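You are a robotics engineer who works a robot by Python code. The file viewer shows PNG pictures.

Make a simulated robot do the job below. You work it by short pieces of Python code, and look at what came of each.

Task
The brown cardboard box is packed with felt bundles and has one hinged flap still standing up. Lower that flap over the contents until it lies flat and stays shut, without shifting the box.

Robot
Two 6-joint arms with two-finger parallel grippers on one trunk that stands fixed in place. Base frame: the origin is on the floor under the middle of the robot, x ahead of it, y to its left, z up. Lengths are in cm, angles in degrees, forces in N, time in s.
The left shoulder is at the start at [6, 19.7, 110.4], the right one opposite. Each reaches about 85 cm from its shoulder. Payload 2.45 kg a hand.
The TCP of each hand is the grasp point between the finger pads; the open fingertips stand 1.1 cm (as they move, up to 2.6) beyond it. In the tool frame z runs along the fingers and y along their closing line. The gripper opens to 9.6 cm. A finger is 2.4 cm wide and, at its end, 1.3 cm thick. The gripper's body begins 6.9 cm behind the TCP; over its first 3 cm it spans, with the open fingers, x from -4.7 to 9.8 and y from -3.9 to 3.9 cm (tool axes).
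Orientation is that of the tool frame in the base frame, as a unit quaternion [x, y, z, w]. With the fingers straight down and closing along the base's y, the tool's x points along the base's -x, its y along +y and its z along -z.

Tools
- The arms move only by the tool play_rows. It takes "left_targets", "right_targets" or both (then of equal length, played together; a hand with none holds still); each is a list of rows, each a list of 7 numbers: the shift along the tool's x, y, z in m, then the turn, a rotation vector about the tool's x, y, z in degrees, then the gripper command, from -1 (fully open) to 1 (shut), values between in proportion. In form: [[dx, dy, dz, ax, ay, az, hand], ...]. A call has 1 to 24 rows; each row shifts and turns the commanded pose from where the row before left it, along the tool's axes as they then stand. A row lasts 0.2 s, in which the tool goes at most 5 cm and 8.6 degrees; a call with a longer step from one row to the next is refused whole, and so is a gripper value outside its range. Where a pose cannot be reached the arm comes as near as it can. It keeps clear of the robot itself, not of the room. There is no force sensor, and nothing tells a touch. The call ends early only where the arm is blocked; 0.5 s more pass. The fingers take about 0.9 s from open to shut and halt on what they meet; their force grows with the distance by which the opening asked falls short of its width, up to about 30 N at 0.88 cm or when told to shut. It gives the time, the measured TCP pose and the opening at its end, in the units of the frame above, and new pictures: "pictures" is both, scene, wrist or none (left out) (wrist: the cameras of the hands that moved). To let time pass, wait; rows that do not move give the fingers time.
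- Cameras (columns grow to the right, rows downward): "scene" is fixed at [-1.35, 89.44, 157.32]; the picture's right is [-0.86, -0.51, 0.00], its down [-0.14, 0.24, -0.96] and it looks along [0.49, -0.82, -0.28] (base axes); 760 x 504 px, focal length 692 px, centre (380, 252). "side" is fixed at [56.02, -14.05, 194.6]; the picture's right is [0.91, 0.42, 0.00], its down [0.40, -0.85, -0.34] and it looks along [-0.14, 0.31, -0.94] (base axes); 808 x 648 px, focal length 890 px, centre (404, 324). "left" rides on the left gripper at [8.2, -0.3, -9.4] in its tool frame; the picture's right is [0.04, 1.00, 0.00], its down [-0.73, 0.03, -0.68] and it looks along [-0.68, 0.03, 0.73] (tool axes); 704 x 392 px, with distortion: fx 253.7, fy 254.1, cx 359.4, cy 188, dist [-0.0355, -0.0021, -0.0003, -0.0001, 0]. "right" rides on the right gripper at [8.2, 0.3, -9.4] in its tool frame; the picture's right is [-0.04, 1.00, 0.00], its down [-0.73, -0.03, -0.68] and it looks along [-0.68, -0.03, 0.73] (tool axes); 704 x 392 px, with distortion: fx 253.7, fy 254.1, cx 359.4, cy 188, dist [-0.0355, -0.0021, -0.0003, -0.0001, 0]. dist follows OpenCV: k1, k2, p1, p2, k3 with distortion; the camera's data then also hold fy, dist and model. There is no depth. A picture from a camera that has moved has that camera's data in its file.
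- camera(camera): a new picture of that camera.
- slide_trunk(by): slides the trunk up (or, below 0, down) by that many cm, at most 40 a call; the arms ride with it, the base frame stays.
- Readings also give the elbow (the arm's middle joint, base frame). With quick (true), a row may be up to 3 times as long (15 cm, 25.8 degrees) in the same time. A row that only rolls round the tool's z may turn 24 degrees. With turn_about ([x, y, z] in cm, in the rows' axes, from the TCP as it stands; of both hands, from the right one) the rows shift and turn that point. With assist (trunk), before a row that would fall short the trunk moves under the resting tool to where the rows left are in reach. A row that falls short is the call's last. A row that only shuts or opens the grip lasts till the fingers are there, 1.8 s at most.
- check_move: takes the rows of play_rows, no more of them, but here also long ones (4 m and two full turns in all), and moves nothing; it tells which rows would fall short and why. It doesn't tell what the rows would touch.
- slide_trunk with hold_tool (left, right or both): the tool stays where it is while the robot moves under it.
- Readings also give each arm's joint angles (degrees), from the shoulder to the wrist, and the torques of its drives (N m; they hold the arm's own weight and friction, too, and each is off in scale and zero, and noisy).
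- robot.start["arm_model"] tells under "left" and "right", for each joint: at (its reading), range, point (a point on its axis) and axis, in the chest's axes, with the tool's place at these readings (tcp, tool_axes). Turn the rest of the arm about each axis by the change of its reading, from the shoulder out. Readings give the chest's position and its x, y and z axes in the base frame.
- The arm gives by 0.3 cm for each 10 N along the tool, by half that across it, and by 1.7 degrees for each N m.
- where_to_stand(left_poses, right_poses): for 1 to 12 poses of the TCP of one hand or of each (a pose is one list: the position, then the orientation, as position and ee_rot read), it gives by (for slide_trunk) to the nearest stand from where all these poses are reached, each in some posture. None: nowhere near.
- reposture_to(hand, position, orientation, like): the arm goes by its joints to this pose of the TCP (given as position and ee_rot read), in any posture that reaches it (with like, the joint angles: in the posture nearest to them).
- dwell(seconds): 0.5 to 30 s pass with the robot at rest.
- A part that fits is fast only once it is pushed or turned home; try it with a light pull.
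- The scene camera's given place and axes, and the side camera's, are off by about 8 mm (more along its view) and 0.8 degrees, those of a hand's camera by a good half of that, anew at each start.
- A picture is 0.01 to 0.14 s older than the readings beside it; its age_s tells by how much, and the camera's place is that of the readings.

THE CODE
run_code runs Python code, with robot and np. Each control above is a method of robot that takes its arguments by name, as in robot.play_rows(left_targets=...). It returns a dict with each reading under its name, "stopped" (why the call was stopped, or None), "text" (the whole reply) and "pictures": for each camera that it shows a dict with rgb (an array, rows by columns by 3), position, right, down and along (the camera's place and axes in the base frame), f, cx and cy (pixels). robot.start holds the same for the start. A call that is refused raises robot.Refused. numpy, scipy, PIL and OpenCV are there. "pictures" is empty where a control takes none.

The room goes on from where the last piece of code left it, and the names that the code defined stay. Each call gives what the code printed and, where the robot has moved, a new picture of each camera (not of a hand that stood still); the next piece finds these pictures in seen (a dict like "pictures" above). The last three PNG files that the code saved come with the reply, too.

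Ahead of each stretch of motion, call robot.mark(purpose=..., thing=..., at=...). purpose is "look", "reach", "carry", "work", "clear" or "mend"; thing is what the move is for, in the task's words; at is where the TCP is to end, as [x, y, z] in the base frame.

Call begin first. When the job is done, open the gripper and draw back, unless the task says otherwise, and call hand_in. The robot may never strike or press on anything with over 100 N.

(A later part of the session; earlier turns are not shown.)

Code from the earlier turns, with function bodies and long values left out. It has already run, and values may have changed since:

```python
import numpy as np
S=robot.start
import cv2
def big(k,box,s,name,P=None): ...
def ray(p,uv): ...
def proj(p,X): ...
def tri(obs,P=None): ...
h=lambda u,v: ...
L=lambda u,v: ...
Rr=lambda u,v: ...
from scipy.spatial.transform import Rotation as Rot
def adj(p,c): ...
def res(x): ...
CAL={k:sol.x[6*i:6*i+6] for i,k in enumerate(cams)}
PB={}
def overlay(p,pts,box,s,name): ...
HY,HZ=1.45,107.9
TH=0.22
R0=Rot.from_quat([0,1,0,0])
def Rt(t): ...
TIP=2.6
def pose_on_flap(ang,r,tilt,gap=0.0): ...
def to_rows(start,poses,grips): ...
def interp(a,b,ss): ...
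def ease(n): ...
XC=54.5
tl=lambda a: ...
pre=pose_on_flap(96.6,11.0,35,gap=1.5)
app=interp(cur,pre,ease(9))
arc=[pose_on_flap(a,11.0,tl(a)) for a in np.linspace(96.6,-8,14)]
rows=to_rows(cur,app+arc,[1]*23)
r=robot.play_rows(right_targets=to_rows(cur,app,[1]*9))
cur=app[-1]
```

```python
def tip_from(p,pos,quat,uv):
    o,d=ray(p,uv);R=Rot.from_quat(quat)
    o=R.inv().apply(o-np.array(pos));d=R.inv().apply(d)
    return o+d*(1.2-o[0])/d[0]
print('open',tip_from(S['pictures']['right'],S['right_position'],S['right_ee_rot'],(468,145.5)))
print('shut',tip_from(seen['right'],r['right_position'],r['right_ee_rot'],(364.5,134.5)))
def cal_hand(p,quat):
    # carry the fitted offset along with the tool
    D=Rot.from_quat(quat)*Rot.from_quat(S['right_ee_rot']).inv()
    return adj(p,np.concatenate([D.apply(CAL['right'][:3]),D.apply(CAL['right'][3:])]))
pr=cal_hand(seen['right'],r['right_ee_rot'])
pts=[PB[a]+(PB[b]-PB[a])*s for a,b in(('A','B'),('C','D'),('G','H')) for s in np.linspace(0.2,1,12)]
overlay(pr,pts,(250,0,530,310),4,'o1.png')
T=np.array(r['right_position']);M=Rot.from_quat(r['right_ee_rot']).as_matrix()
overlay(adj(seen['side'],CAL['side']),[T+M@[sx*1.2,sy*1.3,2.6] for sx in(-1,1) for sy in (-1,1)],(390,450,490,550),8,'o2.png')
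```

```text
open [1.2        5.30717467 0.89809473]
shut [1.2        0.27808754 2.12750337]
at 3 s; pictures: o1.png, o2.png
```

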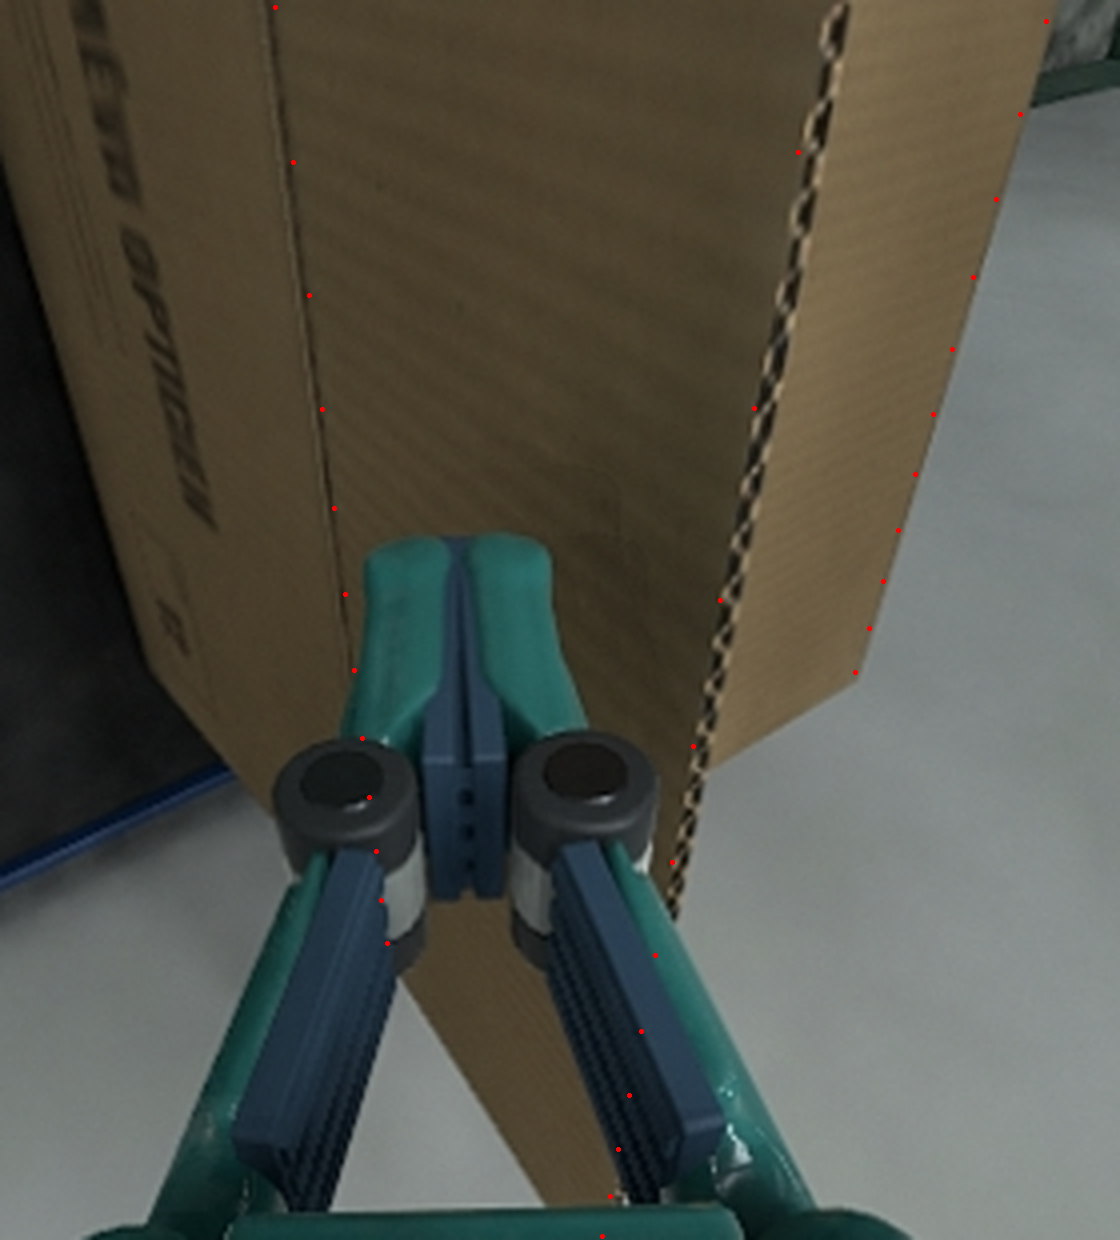

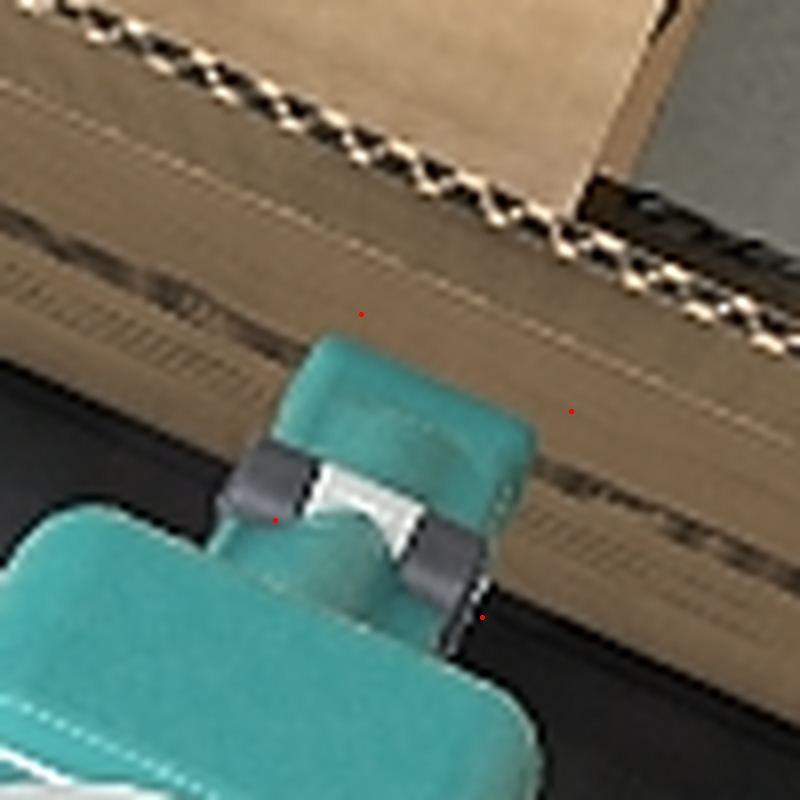

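```python
TIP=2.35
arc1=[pose_on_flap(96.6,11.0,35,gap=0.8),pose_on_flap(96.6,11.0,35,gap=0.0)]+[pose_on_flap(a,11.0,tl(a)) for a in (92,87,83)]
endp=pose_on_flap(0,11.0,25)
robot.mark(purpose='work',thing='fold the flap down over the contents',at=[float(v) for v in endp[0].round(1)])
r=robot.play_rows(right_targets=to_rows(cur,arc1,[1]*len(arc1)))
cur=arc1[-1]
print(r['stopped'],r['right_position'],r['right_joint torques'],cur[0])
```

```text
None [54.44, 0.41, 121.2] [-6.16, -15.17, -0.03, -6.28, 0.92, -0.32, 0.01] [ 54.5          0.45498034 120.90267995]
at 4 s; pictures: scene, right, side
```

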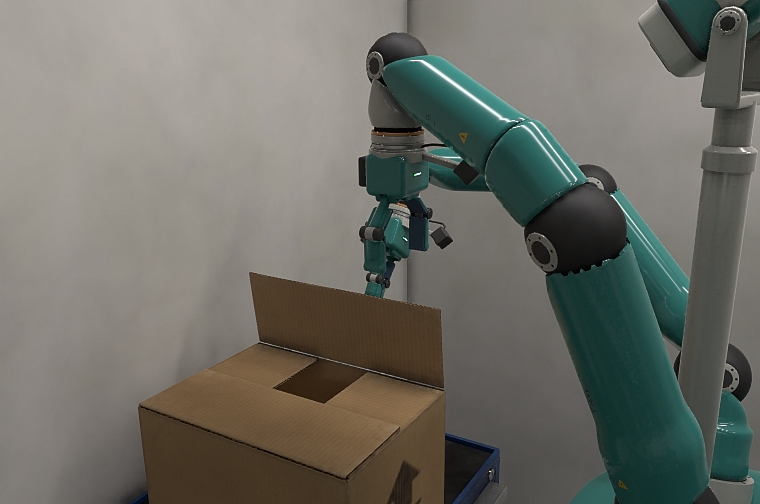

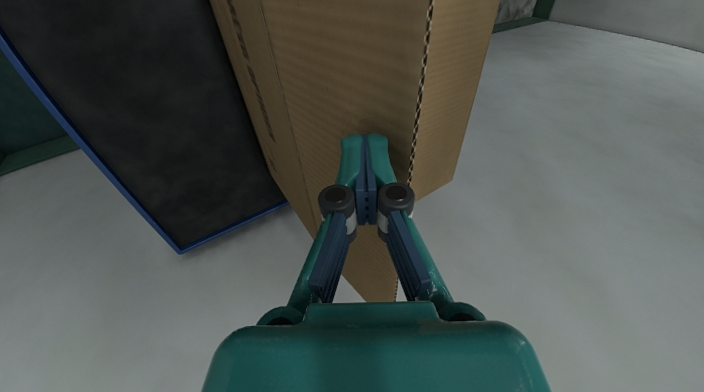

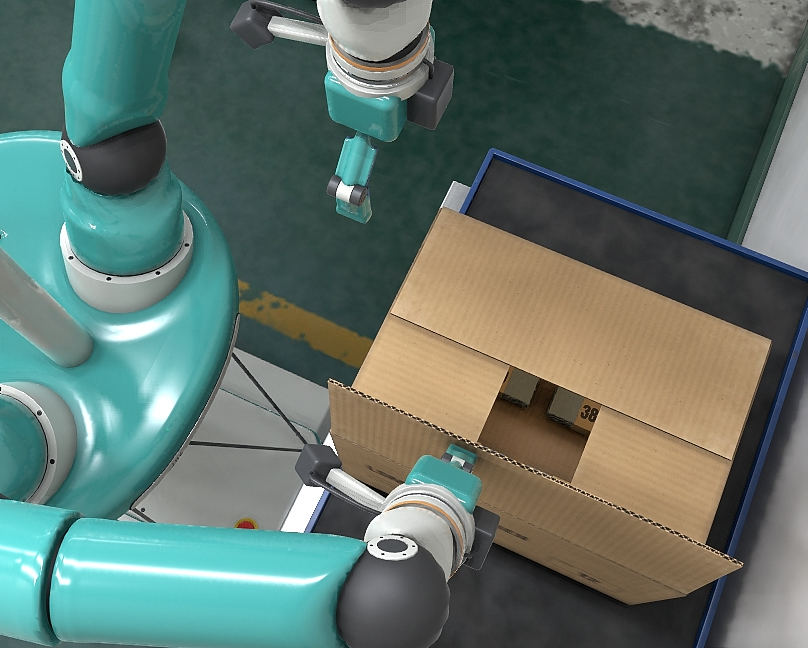

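```python
angs=[78,71,63,55,47,39,31,24,17,11,6,2.5,0.5]
arc2=[pose_on_flap(a,11.0,tl(a)) for a in angs]
r=robot.play_rows(right_targets=to_rows(cur,arc2,[1]*len(arc2)))
cur=arc2[-1]
print(r['stopped'],r['right_position'],r['right_ee_rot'],r['right_joint torques'],cur[0])
```

```text
None [54.53, 11.48, 111.04] [0.0, 0.976, 0.219, -0.002] [-6.41, -17.33, 0.12, -6.41, 0.63, -0.35, -0.02] [ 54.5         11.44900576 110.75502223]
at 7 s; pictures: scene, right, side
```

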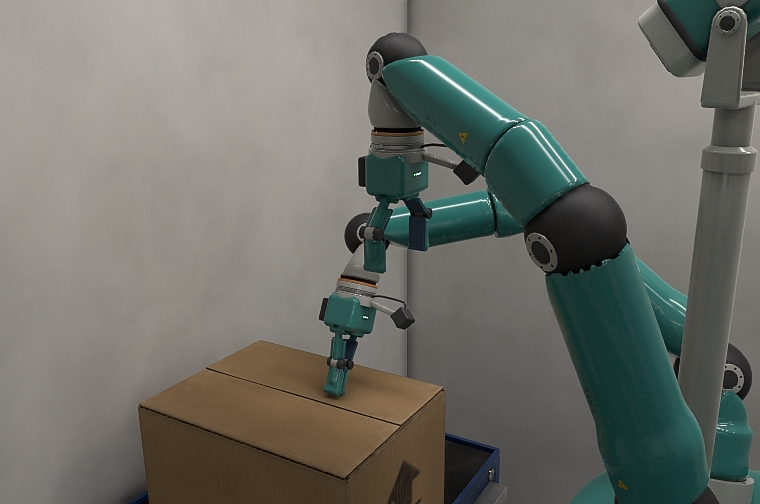

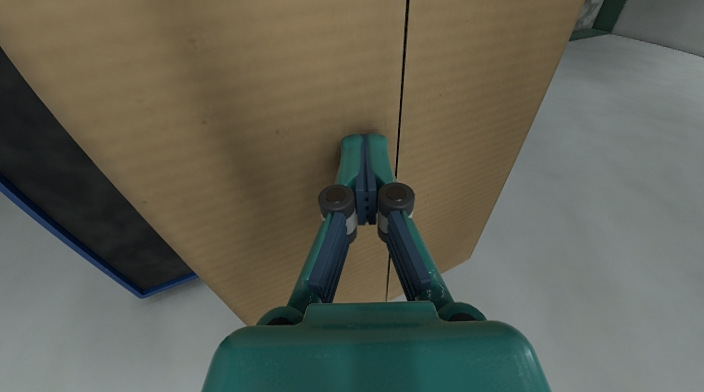

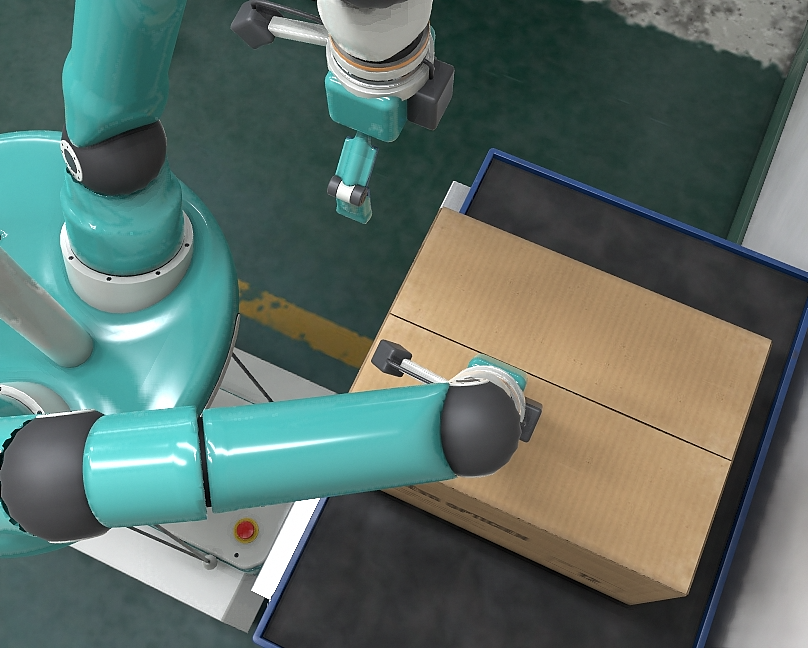

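```python
big('scene',(180,325,460,455),5,'o1.png',seen)
big('scene',(360,380,460,450),12,'o2.png',seen)
ps=adj(seen['scene'],CAL['scene'])
print(proj(ps,PB['E']),proj(ps,PB['E']+[0,0,0.5]))
```

```text
[400.53553577 427.01223896] [400.53039956 423.78921619]
at 7 s; pictures: o1.png, o2.png
```

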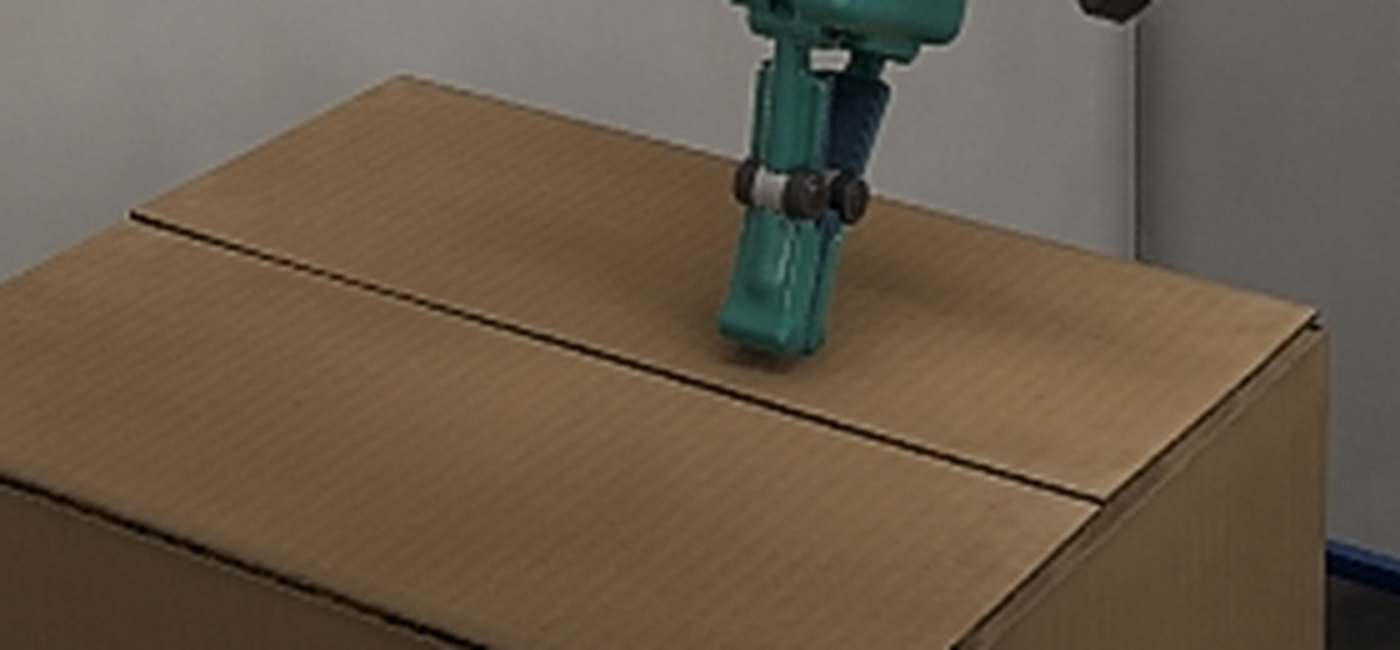

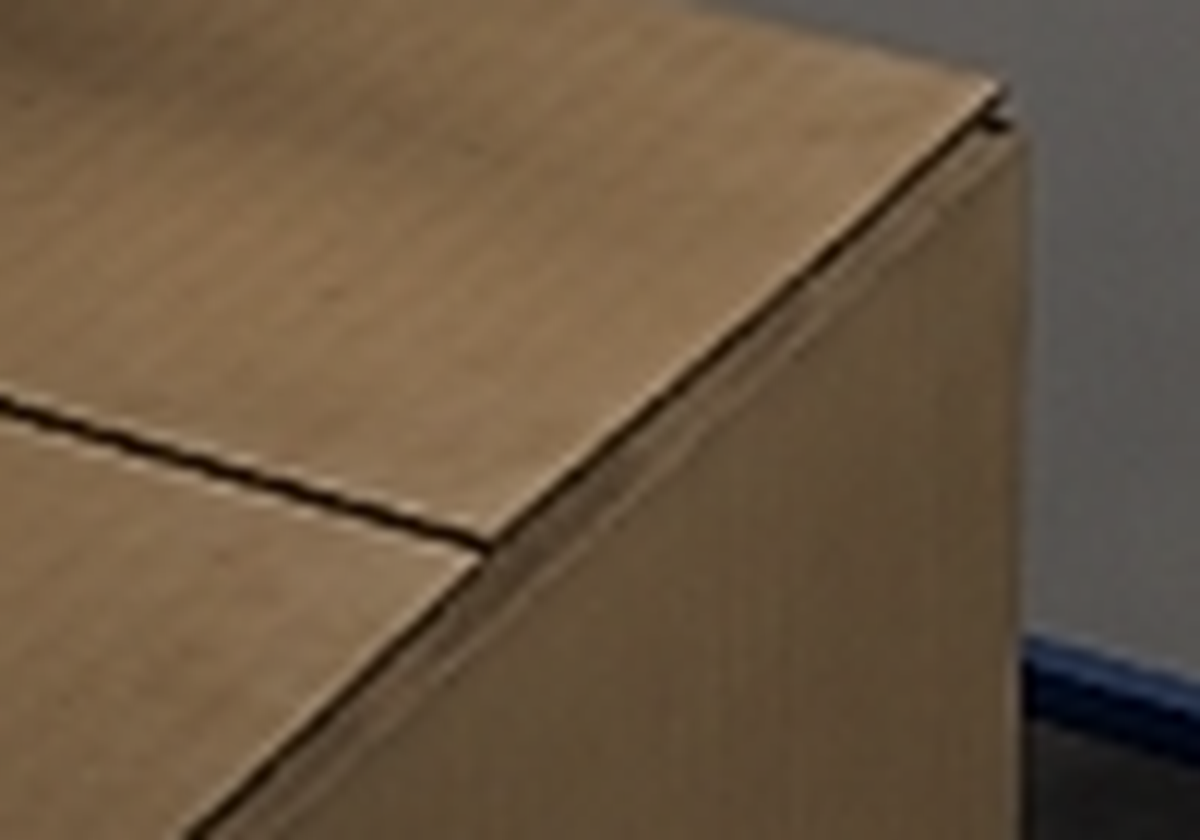

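```python
pp=[(cur[0]+[0,0,-d],cur[1]) for d in (0.25,0.45,0.45,0.45,0.45)]
r=robot.play_rows(right_targets=to_rows(cur,pp,[1]*len(pp)),pictures='scene')
cur=pp[-1]
print(r['stopped'],r['right_position'],r['right_ee_rot'],r['right_joint torques'],cur[0])
big('scene',(360,380,460,450),12,'o2.png',r['pictures'])
```

```text
None [54.38, 11.34, 110.94] [-0.001, 0.975, 0.221, 0.0] [-4.77, -14.23, 0.04, -4.65, -0.02, 0.1, 0.05] [ 54.5         11.44900576 110.30502223]
at 8 s; pictures: scene, side, o2.png
```

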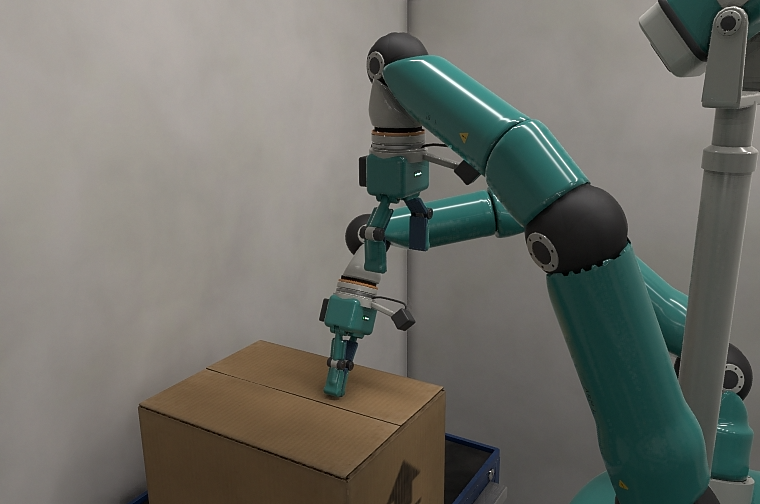

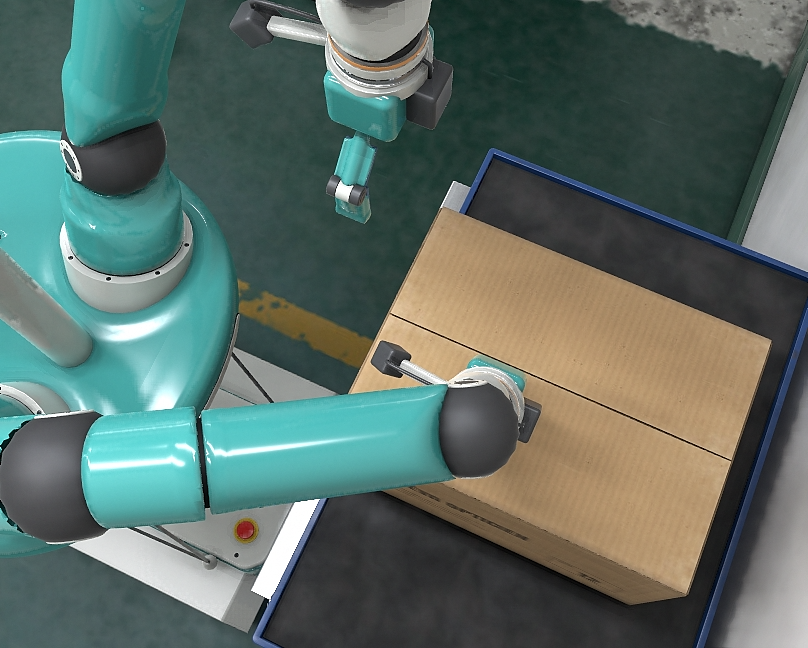

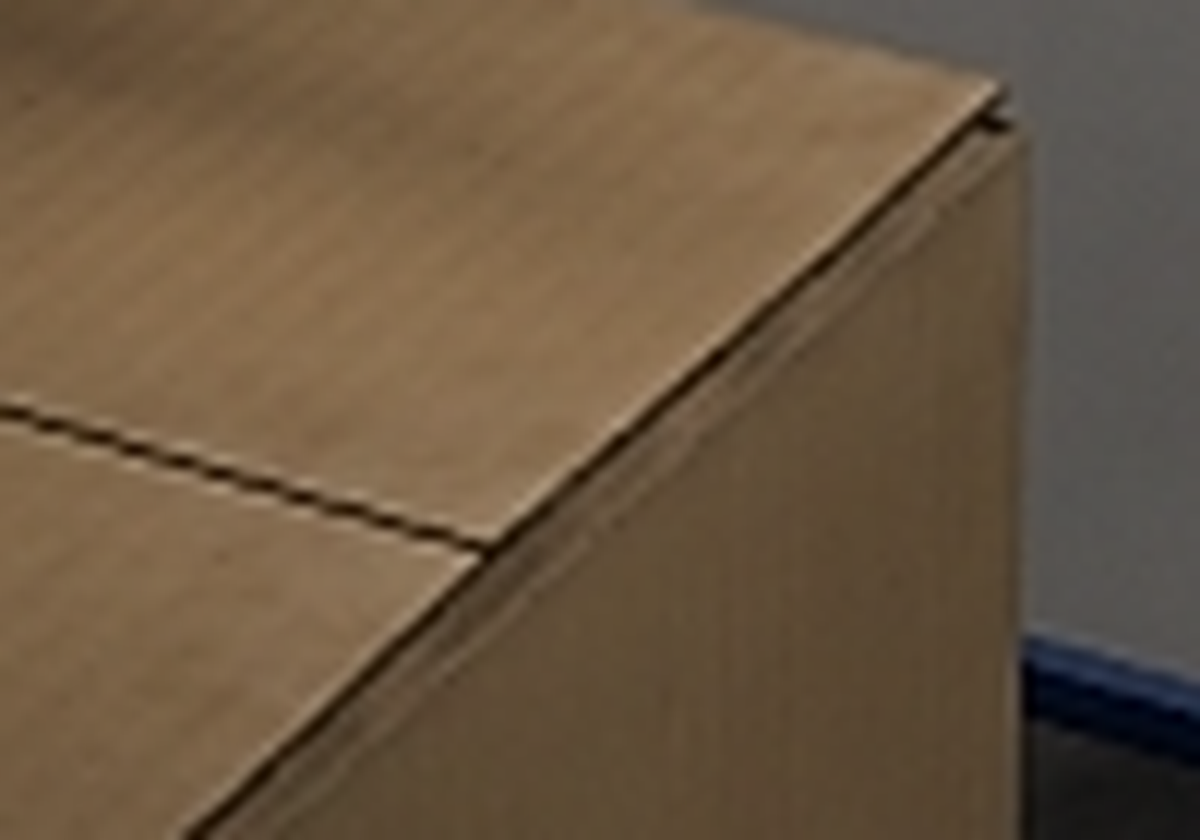

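```python
home=(np.array([47.0,-4.0,126.0]),Rt(15))
robot.mark(purpose='clear',thing='closed flap of the cardboard box',at=[float(v) for v in home[0]])
up=[(cur[0]+np.array(d),cur[1]) for d in ([0,0,0.7],[0,-0.2,2.0],[-0.1,-0.7,3.6],[-0.3,-1.3,5.0])]
r=robot.play_rows(right_targets=to_rows(cur,up,[1]*len(up)),pictures='scene')
cur=up[-1]
print(r['stopped'],r['right_position'],r['right_joint torques'],cur[0])
big('scene',(360,380,460,450),12,'o2.png',r['pictures'])
```

```text
None [54.12, 10.05, 115.53] [-5.81, -16.29, -0.08, -6.69, 0.61, -0.27, -0.05] [ 54.2         10.14900576 115.30502223]
at 10 s; pictures: scene, right, side, o2.png
```

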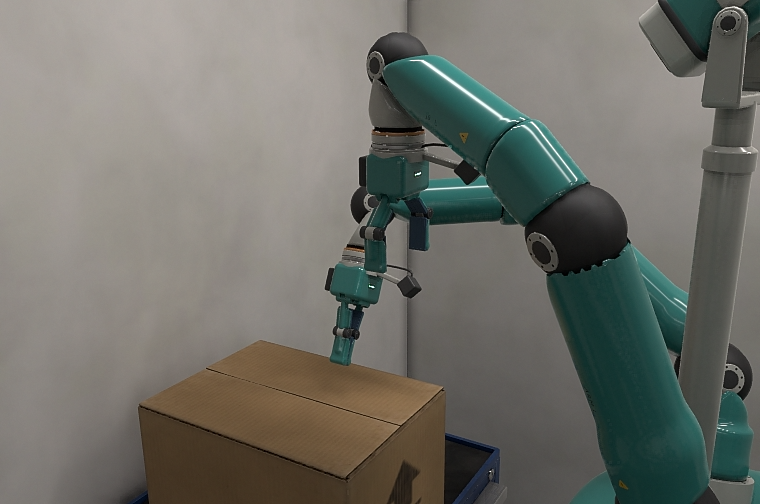

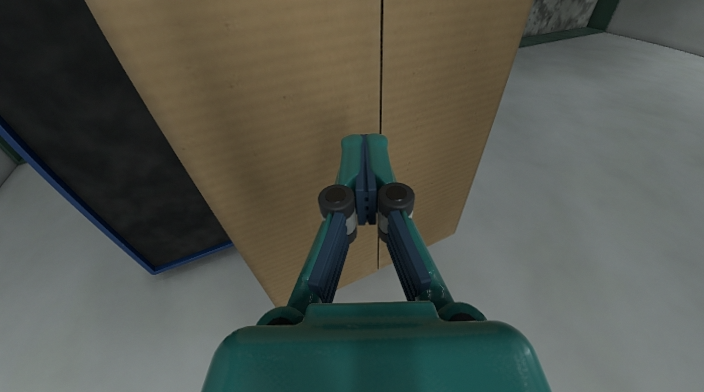

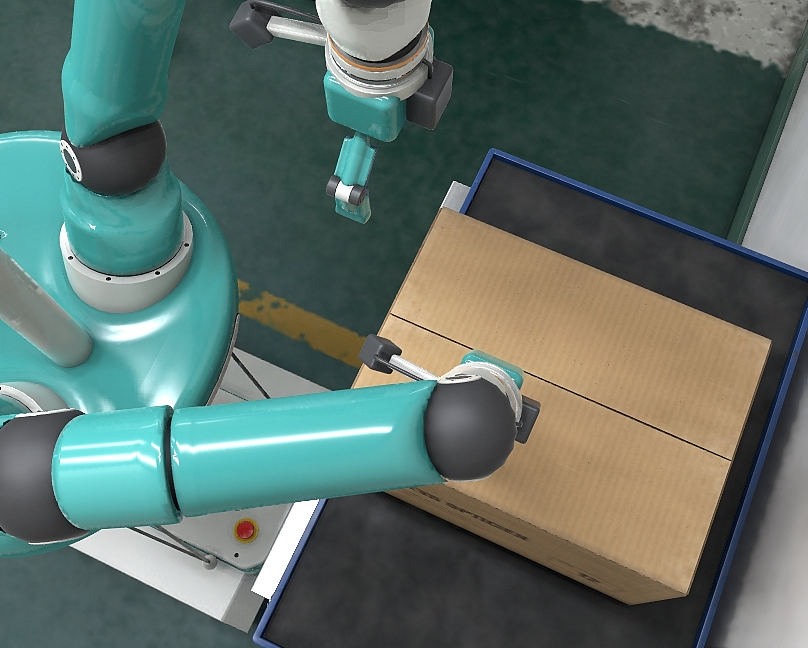

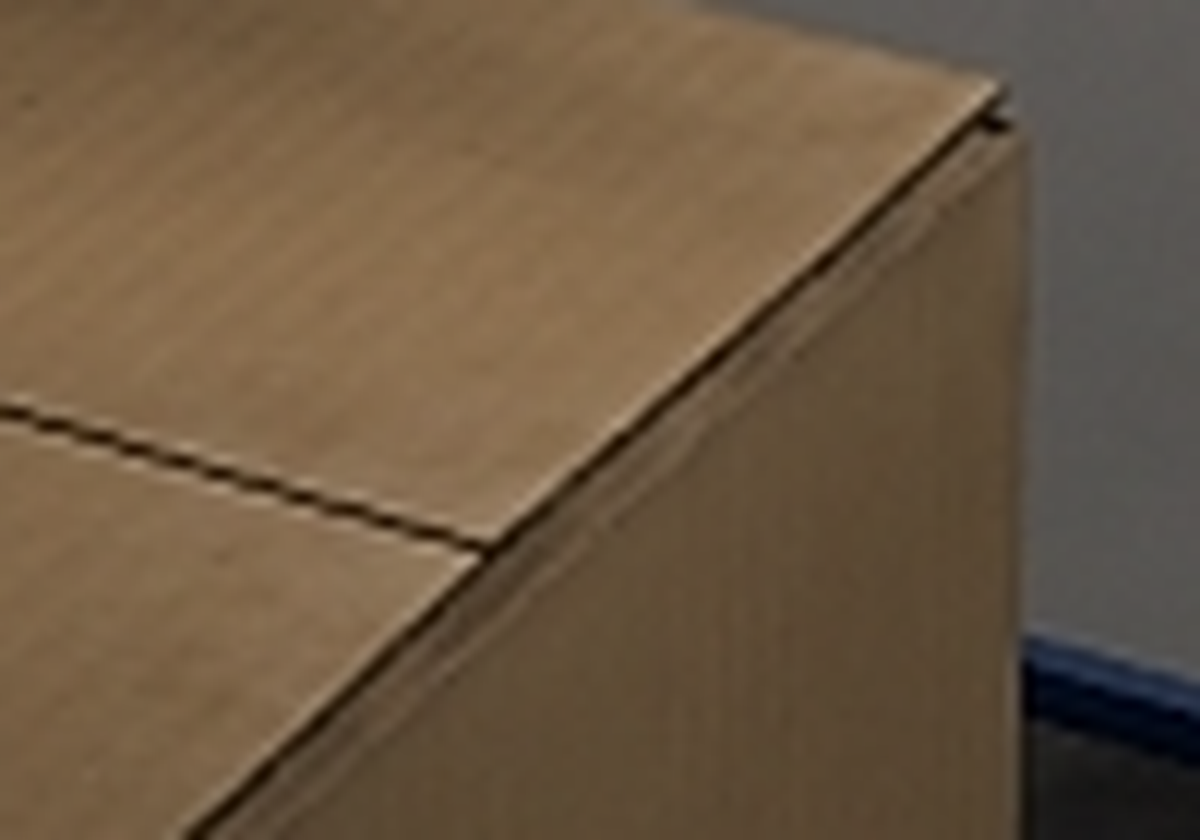

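```python
back=interp(cur,home,ease(8))
rows=to_rows(cur,back,[0.6,0.1,-0.5,-1,-1,-1,-1,-1])
c=robot.check_move(right_targets=rows)['text'];print(c)
if 'every row' in c:
    r=robot.play_rows(right_targets=rows);cur=back[-1]
    print(r['stopped'],r['right_position'],r['right_width'])
    robot.dwell(seconds=2)
    F={k:robot.camera(camera=k)['pictures'][k] for k in('scene','side')}
    big('scene',(130,325,460,490),4,'o2.png',F)
    g0=cv2.cvtColor(S['pictures']['side']['rgb'],cv2.COLOR_RGB2GRAY);g1=cv2.cvtColor(F['side']['rgb'],cv2.COLOR_RGB2GRAY)
    for u,v in((443,209),(771,341),(632,603)):
        m=cv2.matchTemplate(g1[v-25:v+25,u-25:u+25],g0[v-12:v+12,u-12:u+12],cv2.TM_CCOEFF_NORMED)
        _,mx,_,loc=cv2.minMaxLoc(m);print('corner shift px',np.array(loc)-13,round(mx,3))
```

```text
every row is in reach
None [46.99, -3.89, 126.16] 9.6
corner shift px [0 0] 0.999
corner shift px [0 0] 0.999
corner shift px [0 0] 0.998
at 14 s; pictures: scene, right, side, o2.png
```

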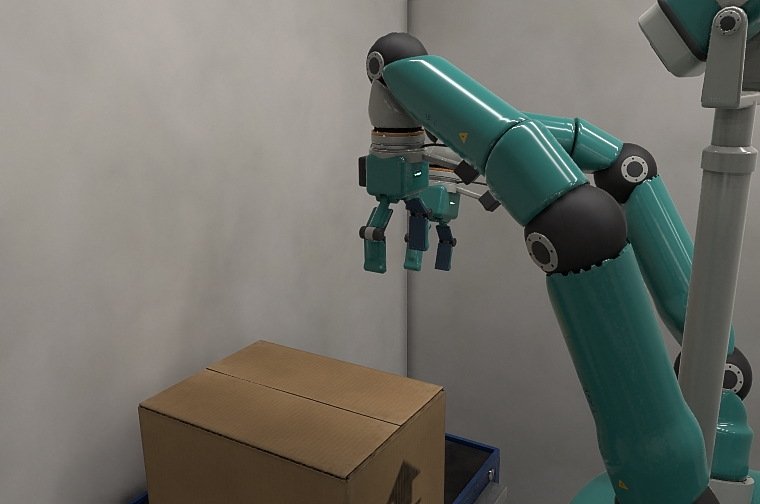

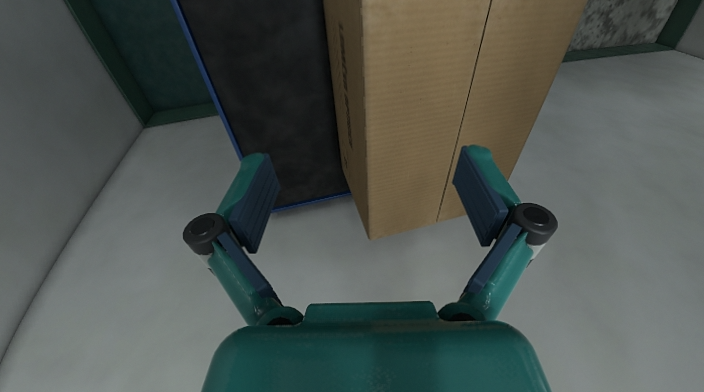

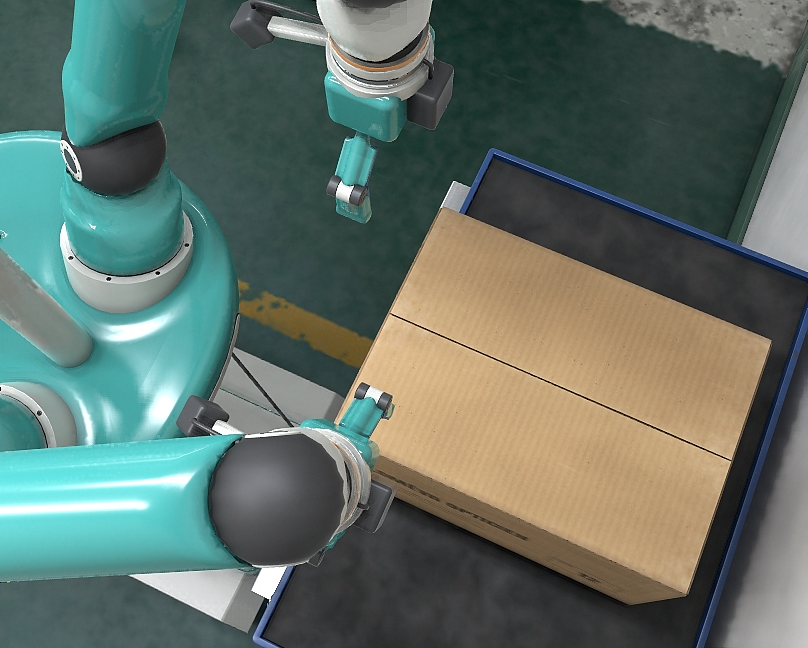

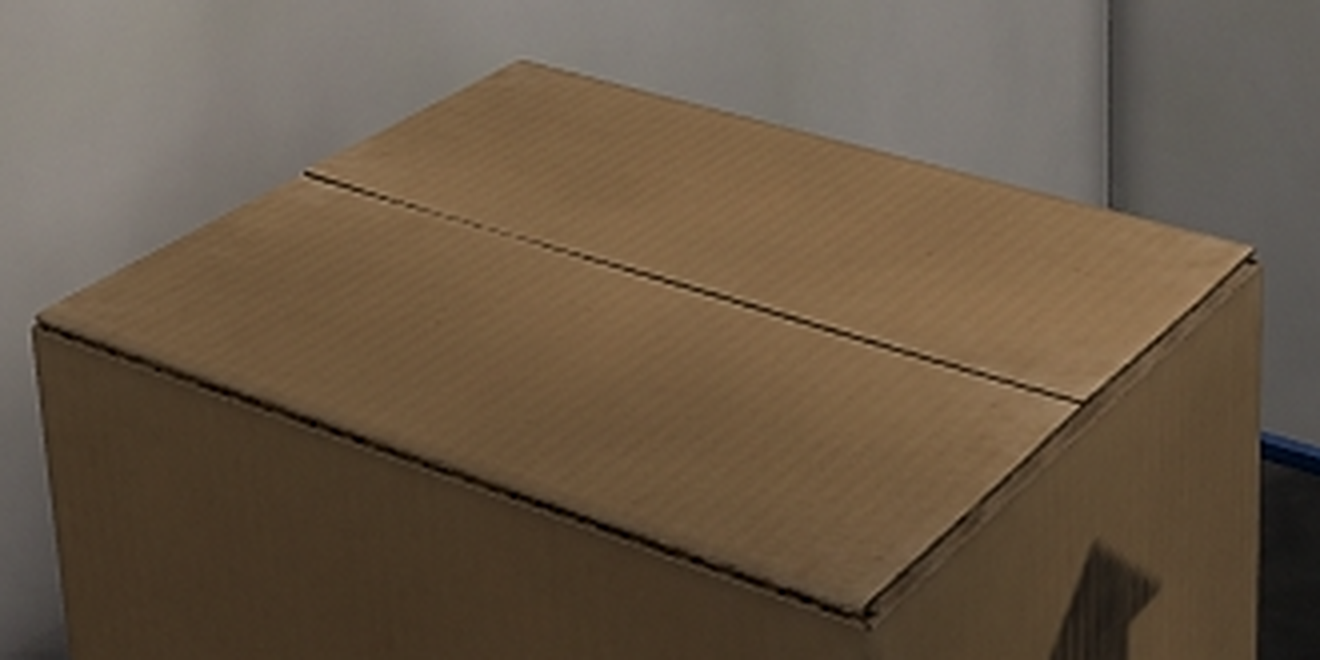

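Request:
hand_in()

```text
Handed in.
```

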